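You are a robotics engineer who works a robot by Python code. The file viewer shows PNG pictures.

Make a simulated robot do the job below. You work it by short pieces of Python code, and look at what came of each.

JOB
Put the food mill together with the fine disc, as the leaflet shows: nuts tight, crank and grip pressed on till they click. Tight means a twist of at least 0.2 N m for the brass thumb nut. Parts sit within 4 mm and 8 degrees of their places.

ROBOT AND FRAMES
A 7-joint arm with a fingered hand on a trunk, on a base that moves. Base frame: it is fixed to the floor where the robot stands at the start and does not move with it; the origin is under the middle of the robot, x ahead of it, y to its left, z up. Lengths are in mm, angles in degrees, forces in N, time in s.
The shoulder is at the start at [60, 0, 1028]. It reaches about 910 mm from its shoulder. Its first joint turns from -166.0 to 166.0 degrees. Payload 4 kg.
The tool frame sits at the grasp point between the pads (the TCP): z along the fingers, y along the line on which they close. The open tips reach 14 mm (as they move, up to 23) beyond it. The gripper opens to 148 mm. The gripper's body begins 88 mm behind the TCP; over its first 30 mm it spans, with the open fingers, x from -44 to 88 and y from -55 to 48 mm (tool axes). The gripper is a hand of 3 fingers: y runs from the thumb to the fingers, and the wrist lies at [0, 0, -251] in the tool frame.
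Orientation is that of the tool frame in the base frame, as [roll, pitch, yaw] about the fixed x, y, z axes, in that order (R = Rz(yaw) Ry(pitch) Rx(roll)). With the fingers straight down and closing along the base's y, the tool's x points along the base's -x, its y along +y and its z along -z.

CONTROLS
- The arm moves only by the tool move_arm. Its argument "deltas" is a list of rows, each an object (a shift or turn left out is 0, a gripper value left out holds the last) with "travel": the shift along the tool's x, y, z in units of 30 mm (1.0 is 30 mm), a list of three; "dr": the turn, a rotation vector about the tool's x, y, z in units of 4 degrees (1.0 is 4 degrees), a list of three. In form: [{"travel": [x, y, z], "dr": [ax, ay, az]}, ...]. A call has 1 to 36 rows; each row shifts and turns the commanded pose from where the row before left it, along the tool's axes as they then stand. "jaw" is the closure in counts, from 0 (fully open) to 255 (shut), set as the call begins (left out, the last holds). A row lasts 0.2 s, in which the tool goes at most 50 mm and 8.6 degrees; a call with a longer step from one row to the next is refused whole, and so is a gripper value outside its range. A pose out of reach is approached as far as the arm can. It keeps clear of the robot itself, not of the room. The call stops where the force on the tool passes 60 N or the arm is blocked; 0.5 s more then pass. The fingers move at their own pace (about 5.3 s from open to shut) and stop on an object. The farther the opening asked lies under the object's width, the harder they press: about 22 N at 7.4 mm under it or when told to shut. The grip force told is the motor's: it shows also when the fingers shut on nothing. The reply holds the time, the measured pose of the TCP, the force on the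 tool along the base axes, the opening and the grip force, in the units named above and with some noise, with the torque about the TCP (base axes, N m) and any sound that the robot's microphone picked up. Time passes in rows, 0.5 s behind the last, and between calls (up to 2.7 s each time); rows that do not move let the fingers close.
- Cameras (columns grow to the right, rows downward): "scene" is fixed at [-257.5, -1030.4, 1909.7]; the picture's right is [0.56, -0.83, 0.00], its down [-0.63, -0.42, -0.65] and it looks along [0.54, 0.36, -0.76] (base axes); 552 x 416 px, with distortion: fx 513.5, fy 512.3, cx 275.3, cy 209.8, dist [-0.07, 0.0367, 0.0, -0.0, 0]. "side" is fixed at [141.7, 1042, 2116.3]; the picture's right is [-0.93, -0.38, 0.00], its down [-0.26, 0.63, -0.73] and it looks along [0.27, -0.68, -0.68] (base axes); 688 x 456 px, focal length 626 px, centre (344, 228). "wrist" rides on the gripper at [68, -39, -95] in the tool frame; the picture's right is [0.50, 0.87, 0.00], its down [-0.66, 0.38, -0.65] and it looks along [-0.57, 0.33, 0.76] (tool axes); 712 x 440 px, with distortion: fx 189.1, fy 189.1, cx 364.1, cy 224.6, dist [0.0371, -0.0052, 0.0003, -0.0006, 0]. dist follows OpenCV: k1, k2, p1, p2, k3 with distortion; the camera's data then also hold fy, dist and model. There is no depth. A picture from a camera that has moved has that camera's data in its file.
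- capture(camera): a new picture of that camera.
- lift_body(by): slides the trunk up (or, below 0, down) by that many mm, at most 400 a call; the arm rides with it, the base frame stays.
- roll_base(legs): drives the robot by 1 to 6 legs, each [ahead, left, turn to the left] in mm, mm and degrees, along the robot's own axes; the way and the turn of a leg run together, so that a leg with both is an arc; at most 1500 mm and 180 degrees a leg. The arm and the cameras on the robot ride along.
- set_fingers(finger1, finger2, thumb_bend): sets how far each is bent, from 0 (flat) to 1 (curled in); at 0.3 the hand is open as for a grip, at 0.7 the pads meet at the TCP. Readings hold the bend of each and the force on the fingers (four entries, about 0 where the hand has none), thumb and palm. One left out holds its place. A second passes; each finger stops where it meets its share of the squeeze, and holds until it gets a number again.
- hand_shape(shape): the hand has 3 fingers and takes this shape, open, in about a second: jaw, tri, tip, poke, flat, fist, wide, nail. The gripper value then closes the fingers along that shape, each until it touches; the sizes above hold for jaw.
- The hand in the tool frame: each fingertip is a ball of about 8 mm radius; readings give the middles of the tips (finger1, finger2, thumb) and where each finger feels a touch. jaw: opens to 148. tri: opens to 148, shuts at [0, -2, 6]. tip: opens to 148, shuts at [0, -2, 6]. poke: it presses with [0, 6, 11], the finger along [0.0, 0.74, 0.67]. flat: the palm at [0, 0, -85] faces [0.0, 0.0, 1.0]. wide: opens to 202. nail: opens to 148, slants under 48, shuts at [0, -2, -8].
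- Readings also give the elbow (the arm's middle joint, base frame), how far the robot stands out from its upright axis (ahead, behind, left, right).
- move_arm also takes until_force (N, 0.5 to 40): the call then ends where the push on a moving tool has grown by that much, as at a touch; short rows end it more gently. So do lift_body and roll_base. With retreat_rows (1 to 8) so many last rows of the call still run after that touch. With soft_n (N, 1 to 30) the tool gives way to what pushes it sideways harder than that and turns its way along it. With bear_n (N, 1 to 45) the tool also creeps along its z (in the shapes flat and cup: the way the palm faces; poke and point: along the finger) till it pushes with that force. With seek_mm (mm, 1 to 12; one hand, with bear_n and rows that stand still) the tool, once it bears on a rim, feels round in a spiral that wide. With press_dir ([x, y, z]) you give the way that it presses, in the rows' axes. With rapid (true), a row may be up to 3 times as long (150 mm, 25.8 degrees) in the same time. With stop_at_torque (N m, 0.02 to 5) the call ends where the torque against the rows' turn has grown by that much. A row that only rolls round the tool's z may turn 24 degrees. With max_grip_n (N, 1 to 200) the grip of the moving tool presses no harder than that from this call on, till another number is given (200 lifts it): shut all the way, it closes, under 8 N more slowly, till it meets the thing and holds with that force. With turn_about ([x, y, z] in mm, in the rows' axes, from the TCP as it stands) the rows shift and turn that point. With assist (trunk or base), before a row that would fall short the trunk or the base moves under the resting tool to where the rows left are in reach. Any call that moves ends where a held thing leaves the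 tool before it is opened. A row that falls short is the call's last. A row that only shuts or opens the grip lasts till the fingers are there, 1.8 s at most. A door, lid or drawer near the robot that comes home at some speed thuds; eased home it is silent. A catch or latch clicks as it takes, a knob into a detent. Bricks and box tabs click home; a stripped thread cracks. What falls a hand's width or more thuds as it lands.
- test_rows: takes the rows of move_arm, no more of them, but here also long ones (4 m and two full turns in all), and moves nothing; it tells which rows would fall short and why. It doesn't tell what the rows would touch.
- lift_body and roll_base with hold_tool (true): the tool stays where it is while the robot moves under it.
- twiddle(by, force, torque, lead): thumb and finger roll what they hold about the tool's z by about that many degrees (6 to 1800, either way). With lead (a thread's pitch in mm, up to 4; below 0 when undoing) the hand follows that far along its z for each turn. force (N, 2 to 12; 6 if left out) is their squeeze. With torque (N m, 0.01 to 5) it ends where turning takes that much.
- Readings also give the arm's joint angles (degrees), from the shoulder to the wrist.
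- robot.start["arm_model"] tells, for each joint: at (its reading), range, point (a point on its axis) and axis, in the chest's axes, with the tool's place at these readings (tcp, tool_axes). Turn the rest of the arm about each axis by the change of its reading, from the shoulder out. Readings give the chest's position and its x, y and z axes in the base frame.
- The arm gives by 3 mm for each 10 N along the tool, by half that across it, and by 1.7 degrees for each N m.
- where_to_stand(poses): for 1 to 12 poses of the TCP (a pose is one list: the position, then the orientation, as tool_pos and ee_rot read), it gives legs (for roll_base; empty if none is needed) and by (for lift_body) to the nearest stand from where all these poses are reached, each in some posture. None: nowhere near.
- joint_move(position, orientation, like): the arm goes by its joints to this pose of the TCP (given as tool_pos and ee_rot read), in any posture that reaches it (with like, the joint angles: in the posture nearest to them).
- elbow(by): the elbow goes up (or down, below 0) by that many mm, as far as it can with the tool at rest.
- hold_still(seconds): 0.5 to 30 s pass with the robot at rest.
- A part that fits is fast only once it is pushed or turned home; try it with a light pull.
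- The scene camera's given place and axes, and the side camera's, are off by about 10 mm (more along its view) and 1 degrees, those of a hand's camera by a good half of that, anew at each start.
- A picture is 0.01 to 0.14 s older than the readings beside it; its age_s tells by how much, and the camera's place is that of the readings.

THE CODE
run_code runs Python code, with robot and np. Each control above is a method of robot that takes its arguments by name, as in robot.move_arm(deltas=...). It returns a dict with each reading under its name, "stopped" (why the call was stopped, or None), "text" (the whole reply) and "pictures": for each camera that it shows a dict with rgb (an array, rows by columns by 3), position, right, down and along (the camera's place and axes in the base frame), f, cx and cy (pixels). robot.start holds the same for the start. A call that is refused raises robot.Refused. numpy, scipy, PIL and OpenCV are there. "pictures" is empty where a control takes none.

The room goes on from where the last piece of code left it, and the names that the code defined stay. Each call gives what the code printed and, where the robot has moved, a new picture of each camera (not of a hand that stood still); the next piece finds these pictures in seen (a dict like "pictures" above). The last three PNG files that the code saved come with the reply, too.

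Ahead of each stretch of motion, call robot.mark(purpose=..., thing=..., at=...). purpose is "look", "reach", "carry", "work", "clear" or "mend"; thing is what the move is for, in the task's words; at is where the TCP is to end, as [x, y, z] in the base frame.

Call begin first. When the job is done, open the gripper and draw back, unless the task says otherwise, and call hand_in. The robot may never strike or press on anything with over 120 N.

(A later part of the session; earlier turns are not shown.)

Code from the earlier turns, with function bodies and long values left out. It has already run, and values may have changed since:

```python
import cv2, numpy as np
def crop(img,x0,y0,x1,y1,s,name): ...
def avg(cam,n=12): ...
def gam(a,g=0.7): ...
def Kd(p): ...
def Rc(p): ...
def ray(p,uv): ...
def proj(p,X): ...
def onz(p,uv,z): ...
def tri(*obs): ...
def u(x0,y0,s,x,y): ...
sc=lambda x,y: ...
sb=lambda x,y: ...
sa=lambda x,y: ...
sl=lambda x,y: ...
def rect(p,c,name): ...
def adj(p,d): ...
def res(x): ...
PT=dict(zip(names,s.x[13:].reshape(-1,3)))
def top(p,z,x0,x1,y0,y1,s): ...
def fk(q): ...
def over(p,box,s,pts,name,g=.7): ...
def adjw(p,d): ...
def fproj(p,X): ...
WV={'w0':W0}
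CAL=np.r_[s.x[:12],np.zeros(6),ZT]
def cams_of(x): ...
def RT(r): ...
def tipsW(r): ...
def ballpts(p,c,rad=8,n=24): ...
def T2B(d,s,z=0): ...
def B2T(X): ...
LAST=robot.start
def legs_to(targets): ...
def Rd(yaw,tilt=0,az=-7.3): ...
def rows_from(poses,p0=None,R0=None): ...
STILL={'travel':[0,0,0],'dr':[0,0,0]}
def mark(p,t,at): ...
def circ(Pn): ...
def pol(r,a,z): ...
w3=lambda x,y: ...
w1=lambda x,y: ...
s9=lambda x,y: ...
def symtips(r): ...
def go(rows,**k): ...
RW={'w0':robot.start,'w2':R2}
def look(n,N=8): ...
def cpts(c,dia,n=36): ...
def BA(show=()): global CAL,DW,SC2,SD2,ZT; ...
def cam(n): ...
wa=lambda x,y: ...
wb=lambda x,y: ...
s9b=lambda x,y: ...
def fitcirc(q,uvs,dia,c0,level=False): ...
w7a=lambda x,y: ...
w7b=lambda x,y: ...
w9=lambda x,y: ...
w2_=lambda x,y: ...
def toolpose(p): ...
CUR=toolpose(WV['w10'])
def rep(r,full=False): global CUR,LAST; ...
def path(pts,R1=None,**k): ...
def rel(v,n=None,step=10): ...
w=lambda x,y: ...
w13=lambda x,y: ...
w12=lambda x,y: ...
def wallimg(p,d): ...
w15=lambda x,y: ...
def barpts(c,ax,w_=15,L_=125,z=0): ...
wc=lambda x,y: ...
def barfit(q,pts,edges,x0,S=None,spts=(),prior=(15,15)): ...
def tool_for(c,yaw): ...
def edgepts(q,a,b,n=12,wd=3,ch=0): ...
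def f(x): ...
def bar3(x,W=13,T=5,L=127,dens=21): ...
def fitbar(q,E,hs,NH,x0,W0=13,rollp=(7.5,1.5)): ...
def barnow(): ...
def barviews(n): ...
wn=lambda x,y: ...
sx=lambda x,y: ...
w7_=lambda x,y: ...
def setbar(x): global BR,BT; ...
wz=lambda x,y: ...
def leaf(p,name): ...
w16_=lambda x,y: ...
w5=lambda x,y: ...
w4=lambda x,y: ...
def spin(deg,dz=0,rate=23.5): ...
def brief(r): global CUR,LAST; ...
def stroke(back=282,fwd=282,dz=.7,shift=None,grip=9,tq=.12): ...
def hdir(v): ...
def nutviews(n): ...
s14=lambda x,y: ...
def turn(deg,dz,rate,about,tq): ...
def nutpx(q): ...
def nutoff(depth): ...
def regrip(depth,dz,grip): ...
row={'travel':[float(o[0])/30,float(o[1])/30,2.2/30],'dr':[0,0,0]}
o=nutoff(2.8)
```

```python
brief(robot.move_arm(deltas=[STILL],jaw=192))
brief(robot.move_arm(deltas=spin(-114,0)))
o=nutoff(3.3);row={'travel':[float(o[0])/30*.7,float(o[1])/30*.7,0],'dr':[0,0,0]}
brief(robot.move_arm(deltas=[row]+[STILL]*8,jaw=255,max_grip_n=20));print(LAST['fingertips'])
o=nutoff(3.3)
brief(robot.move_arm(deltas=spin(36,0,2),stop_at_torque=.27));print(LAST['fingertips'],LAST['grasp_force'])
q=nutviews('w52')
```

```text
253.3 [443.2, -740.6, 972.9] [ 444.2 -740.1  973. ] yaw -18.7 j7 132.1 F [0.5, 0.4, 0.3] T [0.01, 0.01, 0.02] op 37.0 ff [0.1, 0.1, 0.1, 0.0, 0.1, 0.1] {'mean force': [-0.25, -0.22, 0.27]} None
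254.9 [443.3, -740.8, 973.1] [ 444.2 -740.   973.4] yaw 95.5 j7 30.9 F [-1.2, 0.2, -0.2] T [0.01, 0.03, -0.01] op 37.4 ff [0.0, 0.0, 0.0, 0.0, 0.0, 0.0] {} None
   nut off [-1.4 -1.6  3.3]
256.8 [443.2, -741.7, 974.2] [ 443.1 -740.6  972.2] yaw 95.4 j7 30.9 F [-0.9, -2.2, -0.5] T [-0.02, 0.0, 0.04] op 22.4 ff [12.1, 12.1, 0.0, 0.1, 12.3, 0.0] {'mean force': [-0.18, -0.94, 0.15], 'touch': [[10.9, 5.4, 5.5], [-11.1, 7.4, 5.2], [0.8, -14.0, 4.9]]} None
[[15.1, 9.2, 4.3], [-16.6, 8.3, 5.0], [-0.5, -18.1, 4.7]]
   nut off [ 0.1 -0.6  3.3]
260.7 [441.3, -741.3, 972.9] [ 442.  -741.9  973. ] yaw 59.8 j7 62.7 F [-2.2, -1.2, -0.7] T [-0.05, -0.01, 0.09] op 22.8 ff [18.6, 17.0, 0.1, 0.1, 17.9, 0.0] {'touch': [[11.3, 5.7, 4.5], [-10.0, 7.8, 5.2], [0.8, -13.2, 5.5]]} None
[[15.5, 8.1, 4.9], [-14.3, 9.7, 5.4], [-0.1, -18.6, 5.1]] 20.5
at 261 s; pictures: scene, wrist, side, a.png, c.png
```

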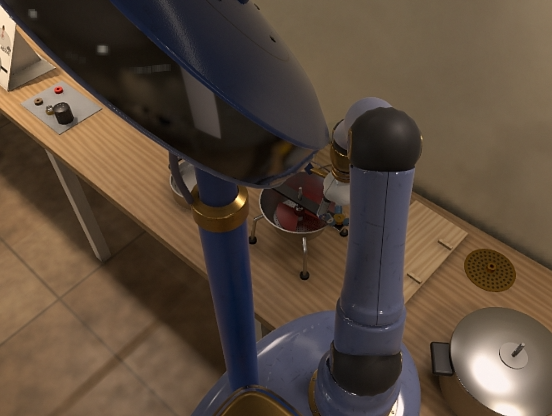

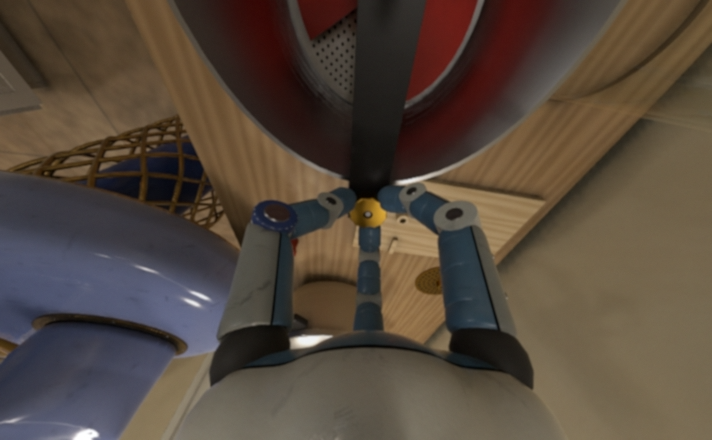

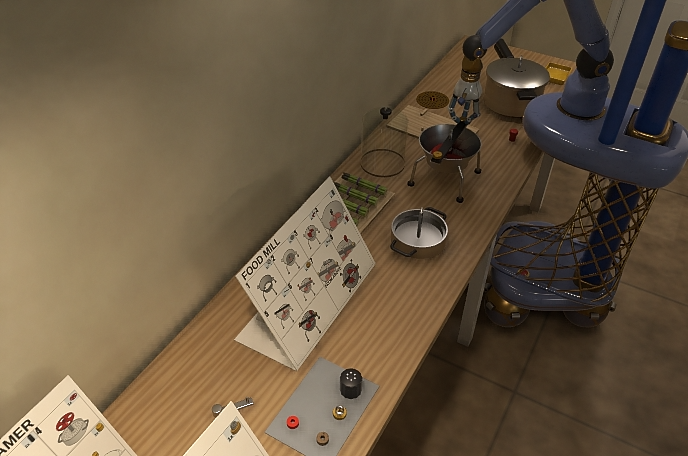

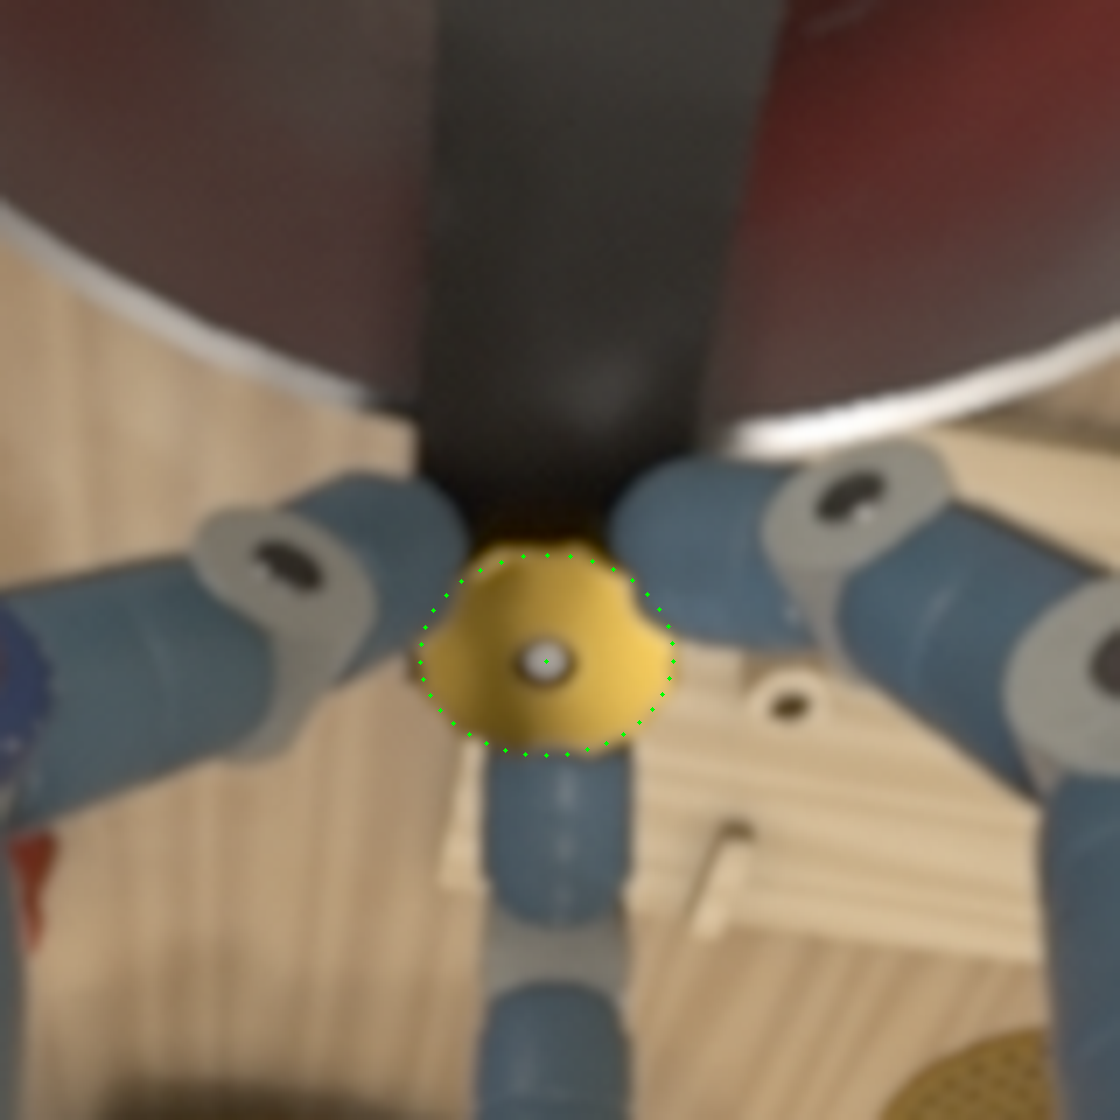

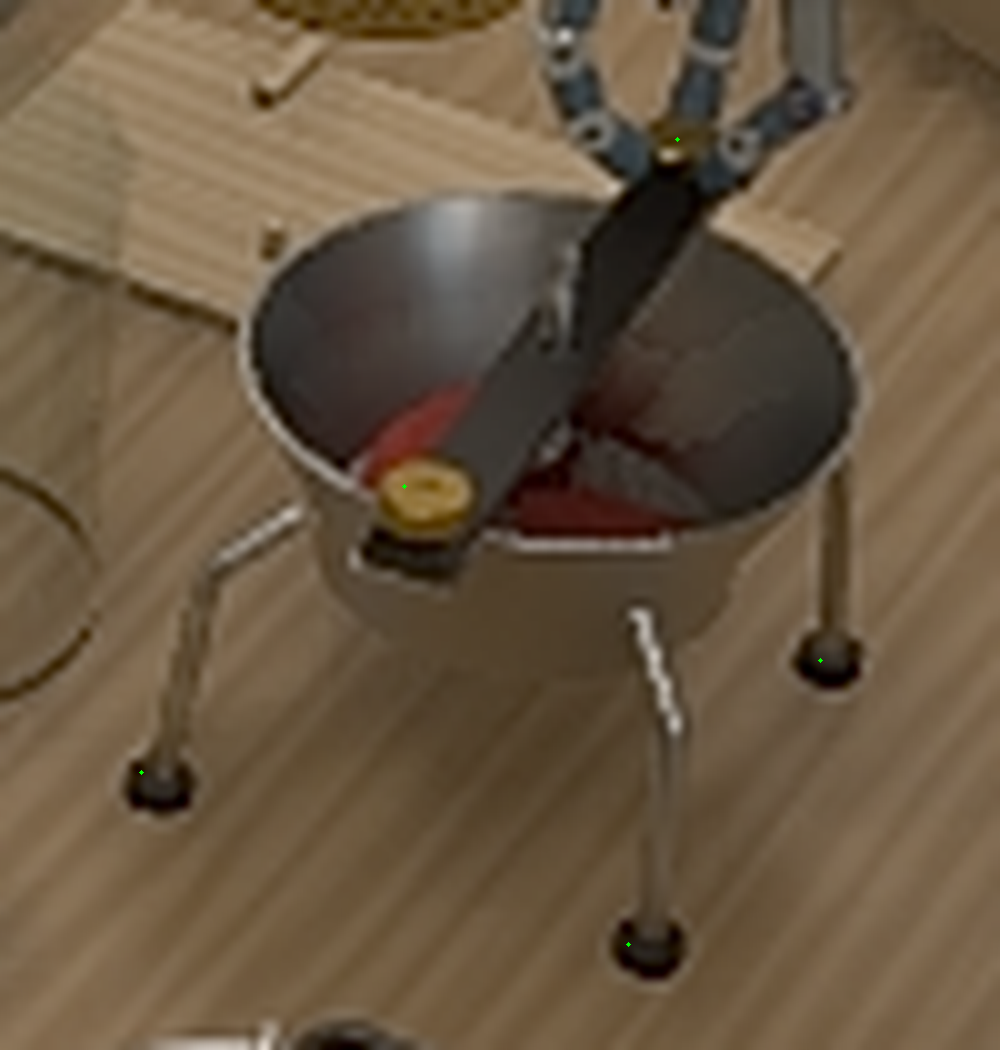

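```python
mark('work','right brass thumb nut',CUR[0])
r=brief(robot.move_arm(deltas=spin(24,0,1.5),stop_at_torque=.19))
```

```text
265.4 [443.0, -739.8, 972.4] [ 444.1 -740.6  972.2] yaw 39.0 j7 81.6 F [1.9, 1.1, 0.4] T [-0.06, 0.03, 0.36] op 22.9 ff [18.6, 24.5, 0.1, 0.1, 15.1, 0.0] {'touch': [[10.6, 6.1, 4.8], [-13.8, 7.3, 5.9], [-1.2, -11.9, 4.2]], 'stopped in row 16': 'the torque grew by the amount asked; the commanded pose is now the measured one'} stopped in row 16: the torque grew by the amount asked; the commanded pose is now the measured one
at 265 s; pictures: scene, wrist, side
```

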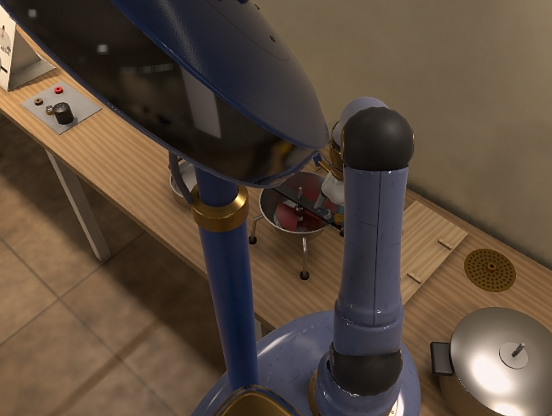

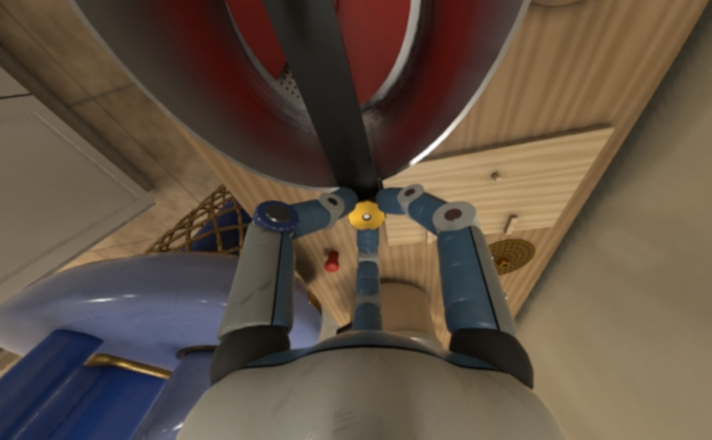

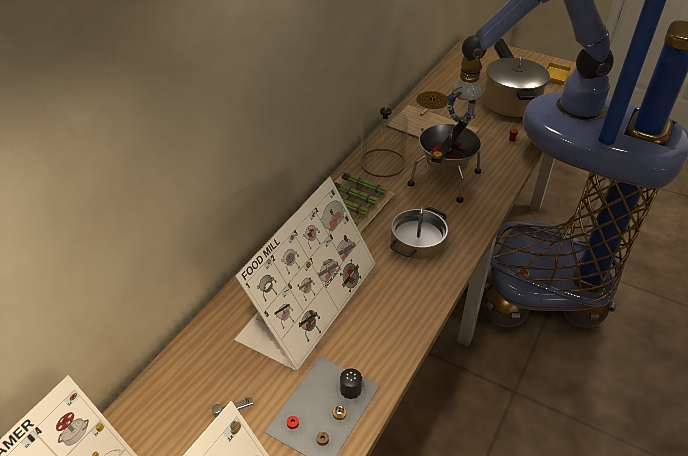

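```python
print(LAST['text'])
r=brief(robot.hold_still(seconds=0.5))
q=nutviews('w53')
```

```text
clock: 265.4
tool_pos: [443.0, -739.8, 972.4]
ee_rot: [179.8, 0.0, 39.0]
ft_force: [1.9, 1.1, 0.4]
ft_torque: [-0.06, 0.03, 0.36]
opening: 22.9
grasp_force: 19.9
shape: tip
bend: [0.66, 0.64, 0.64]
finger forces: [18.6, 24.5, 0.1, 0.1, 15.1, 0.0]
fingertips: [[14.0, 6.8, 4.1], [-16.4, 9.8, 5.7], [1.0, -17.1, 5.2]]
touch: [[10.6, 6.1, 4.8], [-13.8, 7.3, 5.9], [-1.2, -11.9, 4.2]]
joint angles: [-43.8, 23.7, -4.4, 113.3, 2.2, 42.9, 81.6]
elbow: [228.8, -862.4, 1436.4]
joints allow a turn about the tool's z of: [140.0, -310.0]
trunk travel left (down, up): [-577.0, 13.0]
robot x, y, heading: [29.3, -955.9, -7.7]
stands out: [439.0, 316.0, 375.0, 305.0]
chest position: [32.4, -954.5, 1140.9]
chest axes: [[0.9912, -0.1327, -0.0001], [0.1327, 0.9912, -0.0003], [0.0002, 0.0002, 1.0]]
stopped in row 16: the torque grew by the amount asked; the commanded pose is now the measured one
265.9 [443.0, -739.8, 972.4] [ 444.2 -740.7  972.2] yaw 39.0 j7 81.6 F [1.5, 1.4, 0.1] T [-0.07, 0.0, 0.35] op 22.1 ff [18.5, 24.5, 0.0, 0.0, 15.3, 0.1] {'mean force': [0.95, 0.99, 0.84], 'touch': [[9.5, 5.5, 4.9], [-13.1, 7.3, 6.9], [-0.9, -12.3, 5.6]]} None
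at 266 s; pictures: scene, wrist, side, a.png, c.png
```

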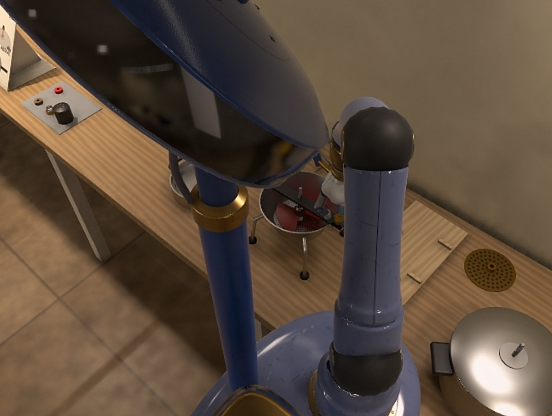

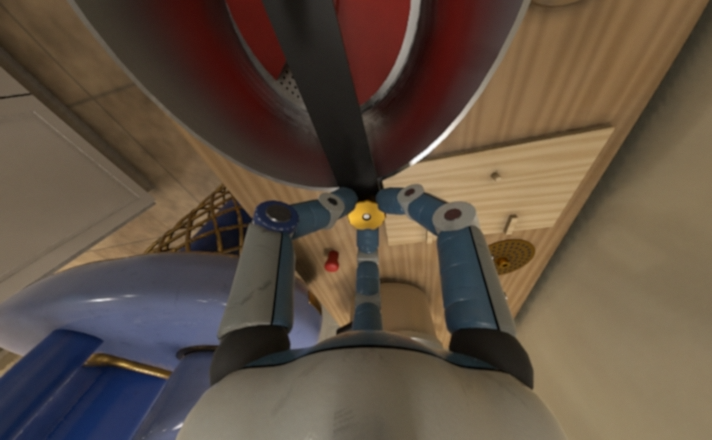

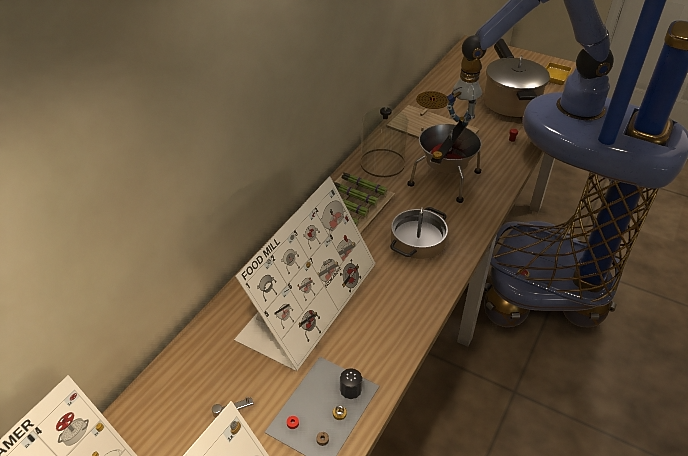

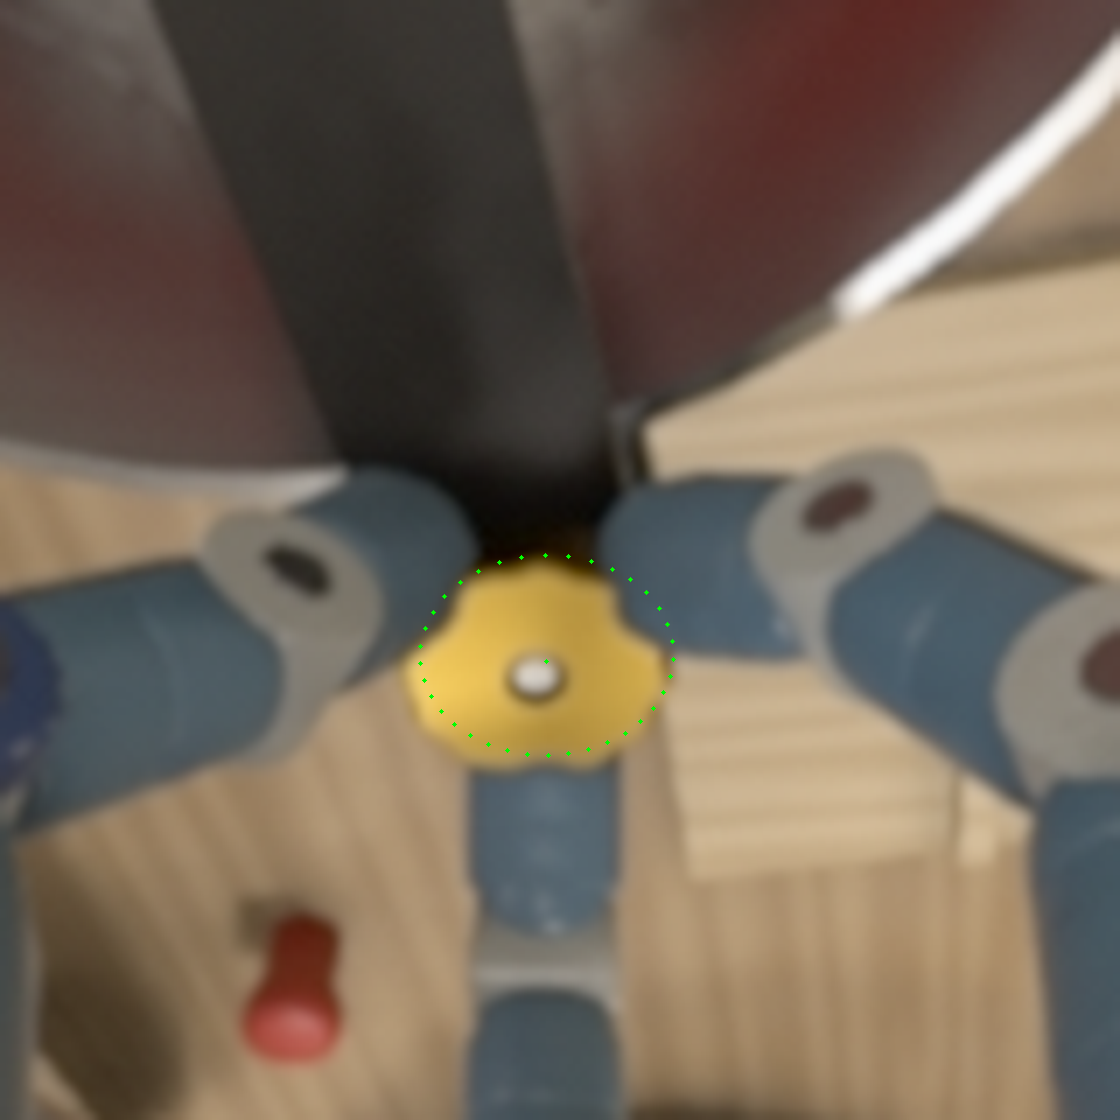

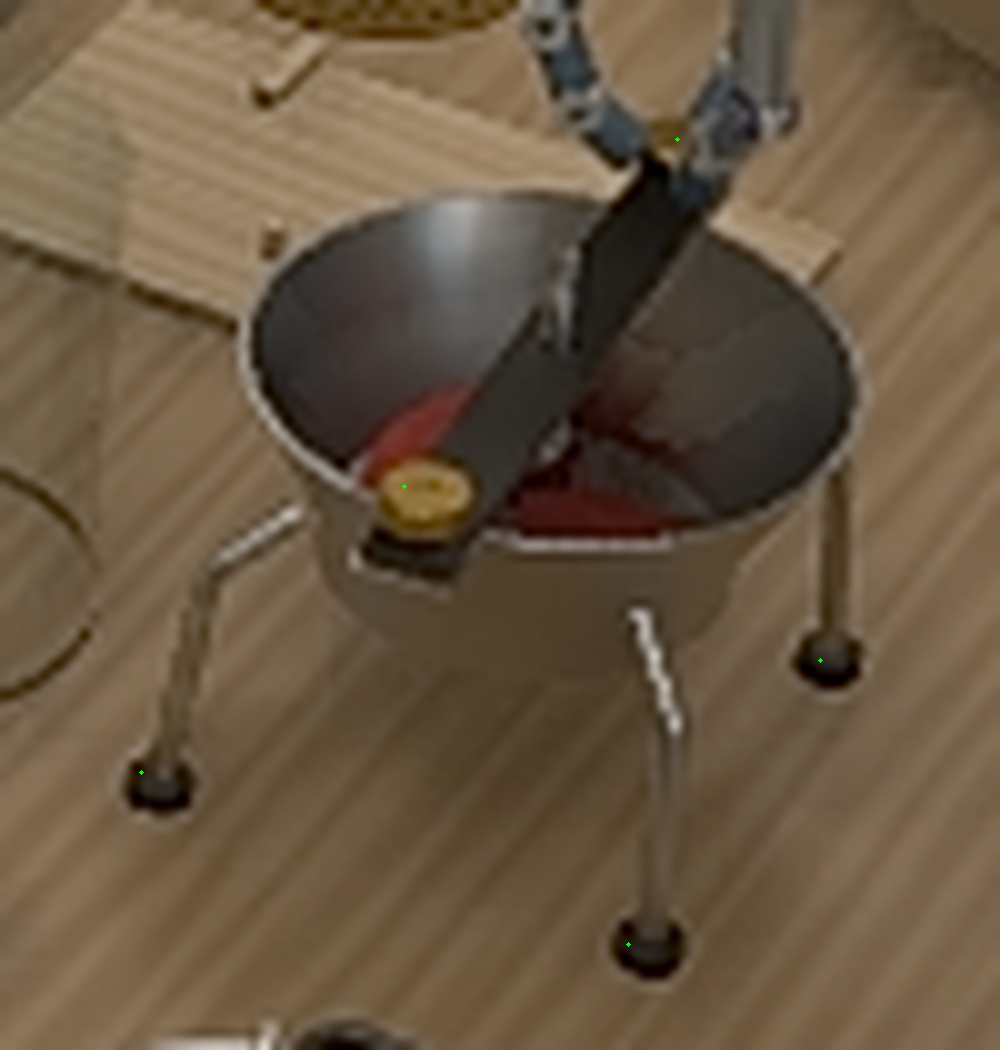

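```python
print(list(WV.keys()))
print({k:np.round(v,1).tolist() for k,v in PT.items()})
for n in ['w1','w2','w3','w4','w5','w6']:
    if n in WV:
        p=cam(n);print(n,np.round(p['position'],0),RW[n]['tool_pos'],RW[n]['ee_rot'],proj(p,[PT['crankhub']]))
best=[]
for n in WV:
    p=cam(n);X=PT['crankhub']-np.array(p['position']);
    c=X@np.array(p['along'])/np.linalg.norm(X)
    if c>.45:
        uv=proj(p,[PT['crankhub']])[0]
        if 0<uv[0]<712 and 0<uv[1]<440: best.append((round(np.linalg.norm(X)),n,np.round(uv).tolist()))
print(sorted(best))
print(B2T(CUR[0]))
```

```text
['w0', 'w1', 'w2', 'w3', 'w4', 'w5', 'w6', 'w7', 'w8', 'w9', 'w10', 'w11', 'w12', 'w13', 'w14', 'w15', 'w16', 'w17', 'w18', 'w19', 'w20', 'w21', 'w22', 'w23', 'w24', 'w25', 'w26', 'w27', 'w28', 'w29', 'w30', 'w31', 'w32', 'w33', 'w34', 'w35', 'w36', 'w37', 'w38', 'w39', 'w40', 'w41', 'w42', 'w43', 'w44', 'w45', 'w46', 'w47', 'w48', 'w49', 'w50', 'w51', 'w52', 'w53']
{'barfar': [673.7, -974.5, 829.7], 'barmid': [563.9, -953.1, 829.7], 'brassdisc': [632.6, -1091.7, 817.7], 'brown': [450.1, 400.8, 815.4], 'crankhub': [702.3, 430.7, 820.5], 'foot FL': [384.1, -533.0, 803.7], 'foot FR': [362.1, -704.0, 803.9], 'grip top': [288.5, -940.8, 838.2], 'knob': [674.2, -623.4, 1024.1], 'leafBL': [582.4, 257.8, 804.5], 'leafBR': [530.1, -160.7, 805.3], 'leafTL': [731.6, 238.5, 1065.4], 'leafTR': [678.2, -178.1, 1065.4], 'matc': [547.3, 196.0, 801.7], 'matd': [380.2, 219.2, 802.1], 'mate': [579.0, 433.2, 802.1], 'nut1': [621.8, -852.6, 825.7], 'nut2': [682.0, -917.4, 825.7], 'redwasher': [529.2, 390.0, 815.6], 'spring': [711.2, -873.5, 828.5], 'studL': [473.2, -518.7, 950.0], 'studR': [444.1, -740.5, 949.9], 'boardFL': [445.1, -784.3, 807.9], 'elbow0': [70.6, 23.1, 1365.6], 'foot BL': [556.5, -555.1, 805.1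], 'leg1': [374.9, 311.4, -0.0], 'leg2': [246.8, -644.2, 0.1], 'tip0': [-73.9, -173.1, 1158.9], 'sh0': [60.0, -0.3, 1028.0], 'dhub': [819.4, 379.6, 819.6], 'f1_0': [-216.7, -173.9, 1159.3], 'f1_2': [707.4, 382.6, 931.9], 'f2_0': [-74.8, -173.8, 1159.1], 'f2_2': [649.1, 393.0, 925.8], 'th_0': [-145.8, -296.8, 1159.0], 'th_2': [687.3, 438.7, 928.9], 'dc': [819.0, 379.7, 802.7], 'f1_3': [843.7, 359.2, 857.2], 'f2_3': [793.5, 368.3, 851.1], 'th_3': [826.0, 407.6, 854.4], 'barnear': [454.4, -932.3, 829.7], 'bladehub': [505.0, -865.6, 846.9], 'shafttop': [505.0, -864.5, 924.1], 'studLtop': [473.1, -518.6, 970.1], 'dh': [459.3, -628.2, 899.2], 'studRtop': [444.2, -740.5, 970.1], 'spbot': [711.9, -873.4, 813.1], 'sptop': [711.9, -873.4, 842.2], 'bh': [459.2, -628.5, 914.0], 'holder': [504.1, -865.8, 828.5], 'st': [459.1, -628.4, 995.2], 'st2': [458.8, -629.2, 993.6]}
Traceback (most recent call last):
  File "code77", line 5, in <module>
    p=cam(n);print(n,np.round(p['position'],0),RW[n]['tool_pos'],RW[n]['ee_rot'],proj(p,[PT['crankhub']]))
                                               ~~^^^
KeyError: 'w1'
at 266 s; pictures: none, as the robot has not moved
```

```python
best=[]
for n in WV:
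    p=cam(n);X=PT['crankhub']-np.array(p['position']);
    c=X@np.array(p['along'])/np.linalg.norm(X)
    if c>.4:
        uv=proj(p,[PT['crankhub']])[0]
        if 0<uv[0]<712 and 0<uv[1]<440: best.append((round(np.linalg.norm(X)),n,np.round(uv).tolist(),np.round(p['position']).tolist()))
for b in sorted(best):print(b)
print(B2T(CUR[0]))
for b,f in zip(sorted(best)[:3],'abc'):
    x,y=map(int,b[2]);x0=min(max(x-90,0),712-180);y0=min(max(y-90,0),440-180)
    print(b[1],x0,y0)
    over(cam(b[1]),(x0,y0,x0+180,y0+180),6,[PT['crankhub']],f+'.png')
```

```text
(217, 'w4', [277.0, 299.0], [889.0, 411.0, 930.0])
(232, 'w2', [346.0, 136.0], [748.0, 435.0, 1048.0])
(239, 'w3', [286.0, 270.0], [885.0, 409.0, 973.0])
(360, 'w5', [366.0, 61.0], [675.0, 437.0, 1180.0])
(1034, 'w1', [336.0, 278.0], [-146.0, 246.0, 1381.0])
(1057, 'w38', [652.0, 321.0], [388.0, -546.0, 1078.0])
(1068, 'w40', [165.0, 337.0], [514.0, -588.0, 1079.0])
(1081, 'w37', [504.0, 351.0], [405.0, -576.0, 1078.0])
(1086, 'w35', [426.0, 358.0], [433.0, -589.0, 1078.0])
(1087, 'w36', [427.0, 359.0], [435.0, -591.0, 1078.0])
(1232, 'w0', [390.0, 323.0], [-217.0, -256.0, 1270.0])
(1279, 'w48', [124.0, 348.0], [493.0, -804.0, 1080.0])
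(1283, 'w49', [125.0, 348.0], [496.0, -808.0, 1081.0])
(1294, 'w47', [219.0, 361.0], [476.0, -816.0, 1081.0])
(1303, 'w46', [222.0, 352.0], [474.0, -817.0, 1118.0])
(1363, 'w10', [13.0, 370.0], [572.0, -916.0, 987.0])
(1365, 'w11', [11.0, 372.0], [570.0, -918.0, 985.0])
(1420, 'w45', [556.0, 414.0], [632.0, -983.0, 933.0])
(1425, 'w44', [551.0, 406.0], [629.0, -986.0, 956.0])
[ 240.1 -678.3  972.2]
w4 187 209
w2 256 46
w3 196 180
at 266 s; pictures: a.png, b.png, c.png
```

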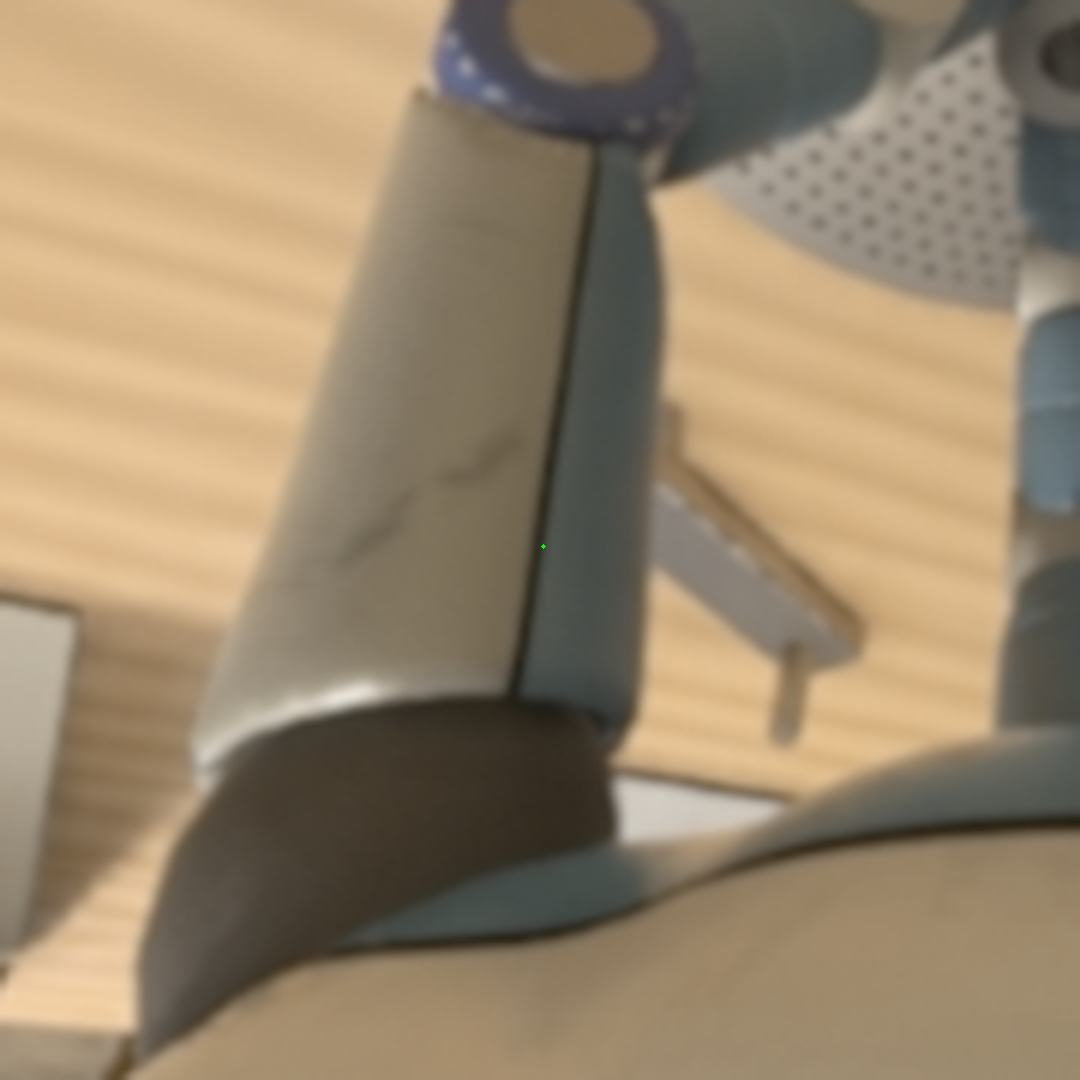

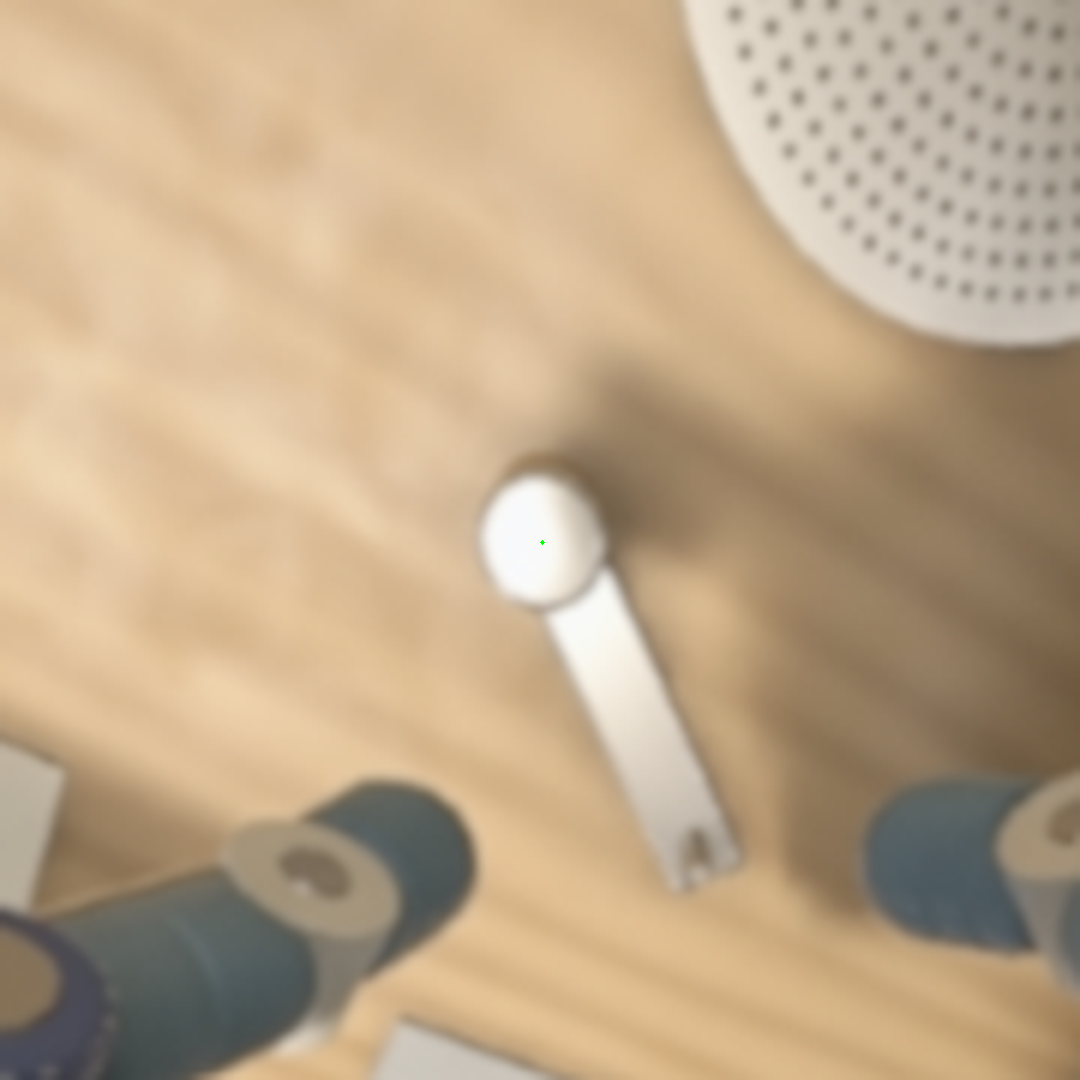

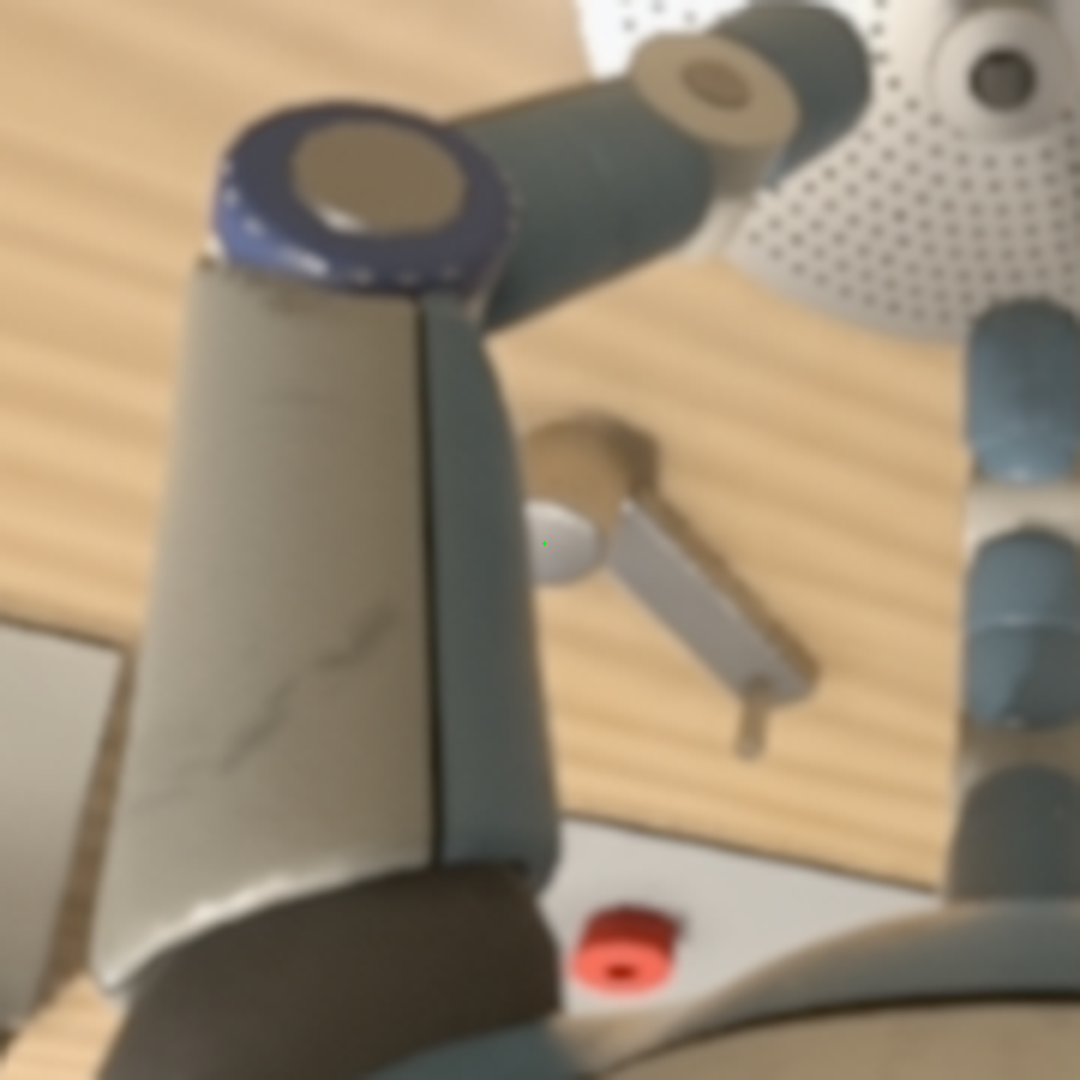

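```python
p4,p2,p3=cam('w4'),cam('w2'),cam('w3')
U4=lambda x,y:u(187,209,6,x,y);U2=lambda x,y:u(256,46,6,x,y);U3=lambda x,y:u(196,180,6,x,y)
pt=tri((p4,U4(784,736)),(p2,U2(693,873)),(p3,U3(747,750)));print('pin top',pt)
pb=tri((p4,U4(795,650)),(p2,U2(697,840)),(p3,U3(758,688)));print('pin base',pb)
c1=tri((p4,U4(858,655)),(p2,U2(743,862)),(p3,U3(812,692)));print('corner',c1)
for z in (806,808):
    print(z,[np.round(onz(p2,U2(*a),z),1).tolist() for a in [(743,862),(675,893),(612,562),(545,615)]])
print([np.round(onz(p2,U2(*a),820.5),1).tolist() for a in [(481,540),(606,540),(540,472),(545,608)]])
S_=adj(avg('side',8),CAL[6:12]);over(S_,(195,380,275,430),12,[PT['crankhub']],'a.png')
over(S_,(255,190,385,350),8,None,'b.png')
```

```text
pin top (array([649.5, 380.8, 821.5]), [0.5, 0.2, 0.8])
pin base (array([651. , 380.6, 806.2]), [1.7, 1.1, 1.2])
corner (array([648.2, 367.4, 803.5]), [1.1, 0.8, 0.7])
806 [[649.3, 367.3, 806.0], [636.8, 379.6, 806.0], [700.6, 416.4, 806.0], [686.7, 426.1, 806.0]]
808 [[650.1, 367.8, 808.0], [637.7, 380.0, 808.0], [701.0, 416.6, 808.0], [687.2, 426.2, 808.0]]
[[699.0, 441.3, 820.5], [706.5, 419.7, 820.5], [713.1, 434.2, 820.5], [691.6, 427.0, 820.5]]
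at 266 s; pictures: a.png, b.png
```

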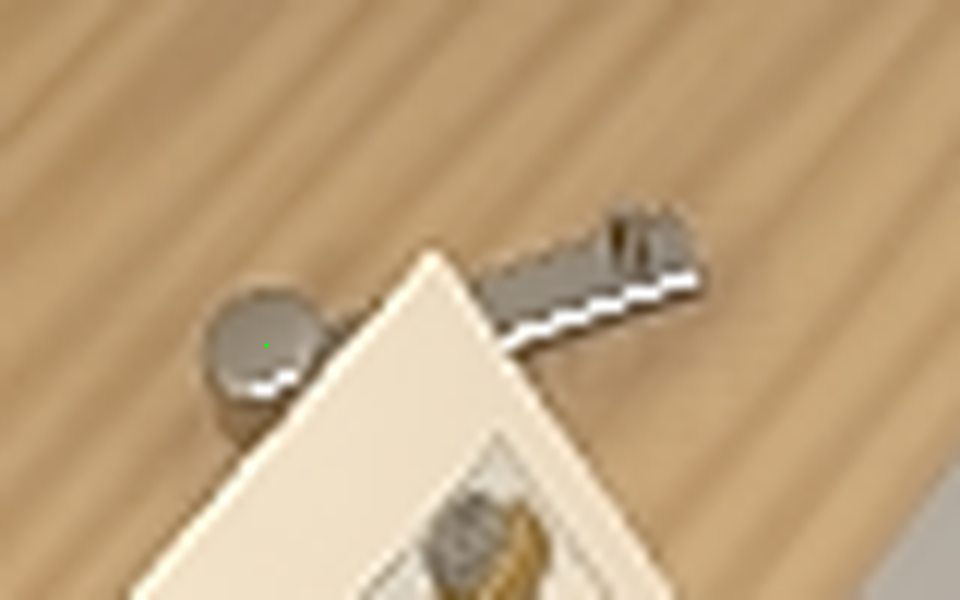

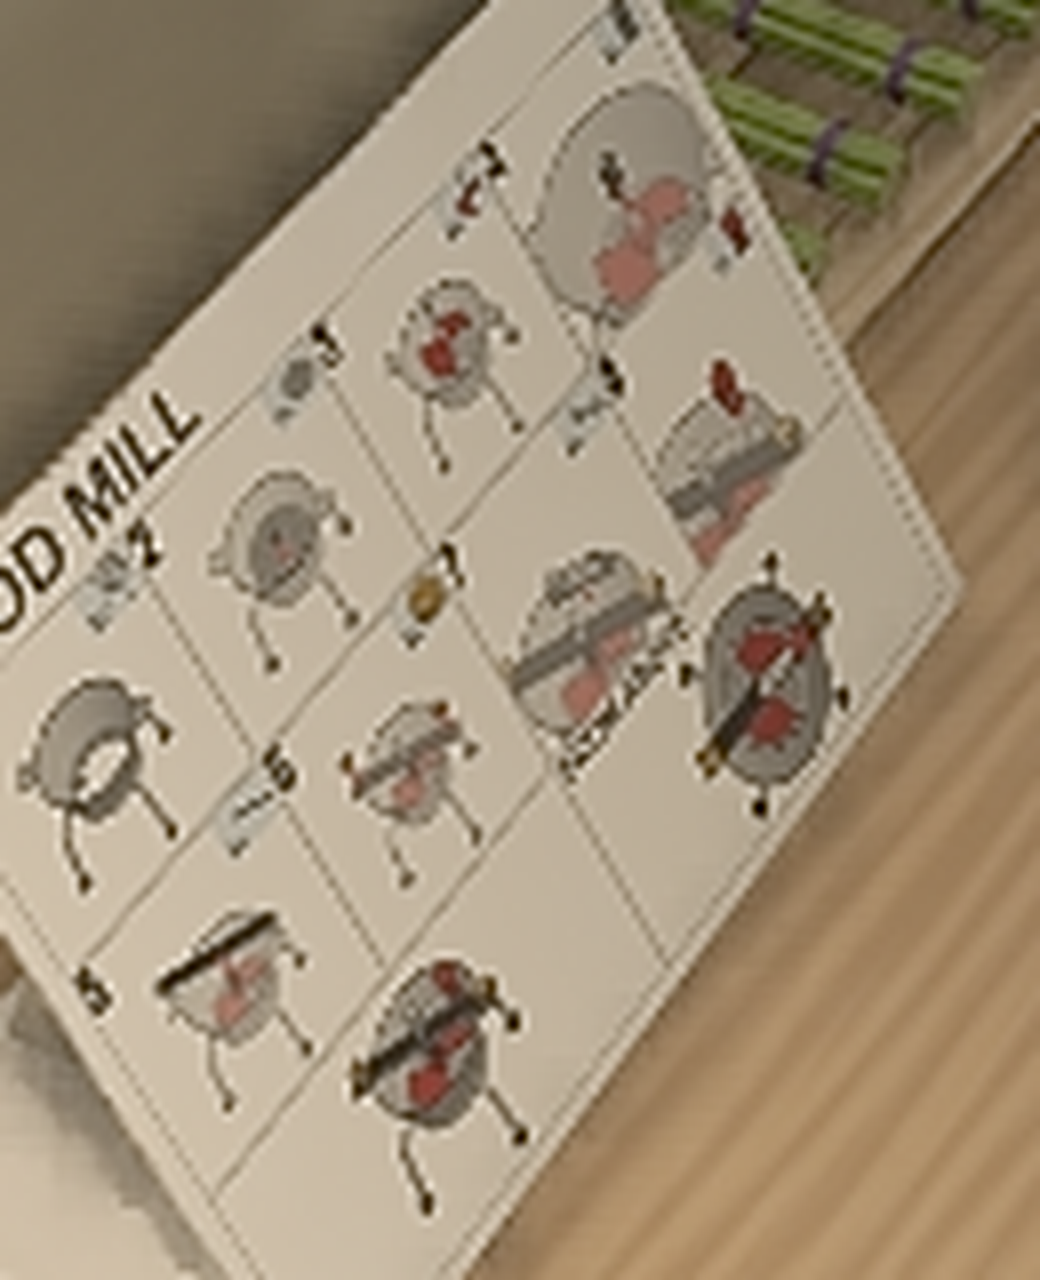

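```python
PT['crankpin']=pt[0]
P0=CUR[0].copy();Pt=T2B(-144+450,-944+37,1085)
rows=[STILL]*3+rel([0,0,24],3)+path([P0+[0,0,85],Pt],Rd(-46.6),p0=P0+[0,0,24],step=30)
print(len(rows),Pt)
print(robot.test_rows(deltas=rows)['text'])
```

```text
20 [ 480.5 -976.  1085. ]
every row is in reach
fingertips at the last pose, as now bent (base frame): [[481.0, -992.0, 1080.0], [458.0, -972.0, 1079.0], [489.0, -965.0, 1080.0]]
at 266 s; pictures: scene, wrist, side
```

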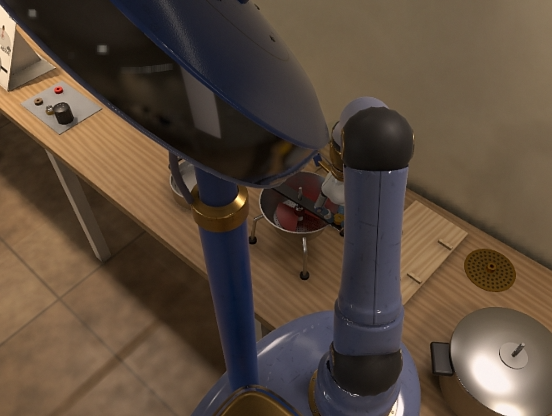

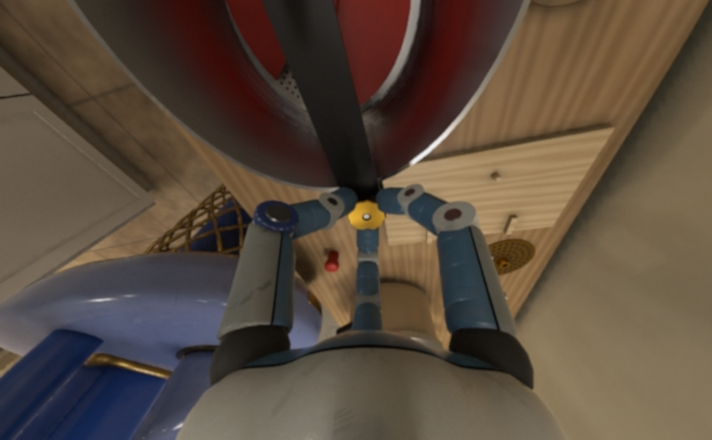

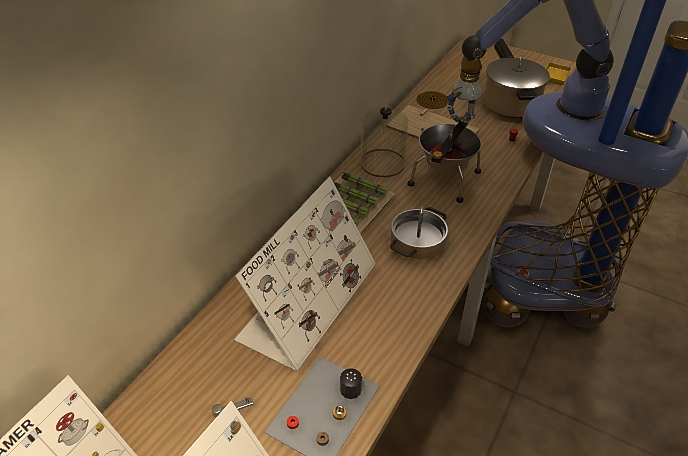

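```python
mark('clear','right brass thumb nut',Pt)
r=go(rows,jaw=184)
q=look('w54',6)
S_=adj(avg('side',6),CAL[6:12]);over(S_,(395,105,495,210),10,[PT[k] for k in('foot FL','foot FR','foot BL','studLtop','studRtop')],'c.png')
g=proj(q,[PT['grip top']])[0];print(g)
x,y=map(int,g);over(q,(x-40,y-40,x+40,y+40),10,[PT['grip top']],'a.png')
```

```text
tool_pos: [476.8, -976.5, 1084.5] | ee_rot: [179.9, 0.2, -47.5] | ft_force: [-0.3, -0.6, 0.7] | ft_torque: [-0.01, 0.0, 0.01] | opening: 40.3 | grasp_force: 0.0 | shape: tip | finger forces: [0.1, 0.0, 0.1, 0.0, 0.0, 0.0] | fingertips: [[25.2, 13.8, 5.8], [-24.7, 13.8, 6.1], [0.1, -29.2, 6.6]] | joint angles: [-30.1, 10.1, -27.3, 111.4, 5.4, 59.9, 130.2] | joints allow a turn about the tool's z of: [40.0, -310.0]
   cam-derived pose [ 477.6 -975.9 1085.7] [179.81, 0.28, -47.31]
[376.  213.4]
at 271 s; pictures: scene, wrist, side, c.png, a.png
```

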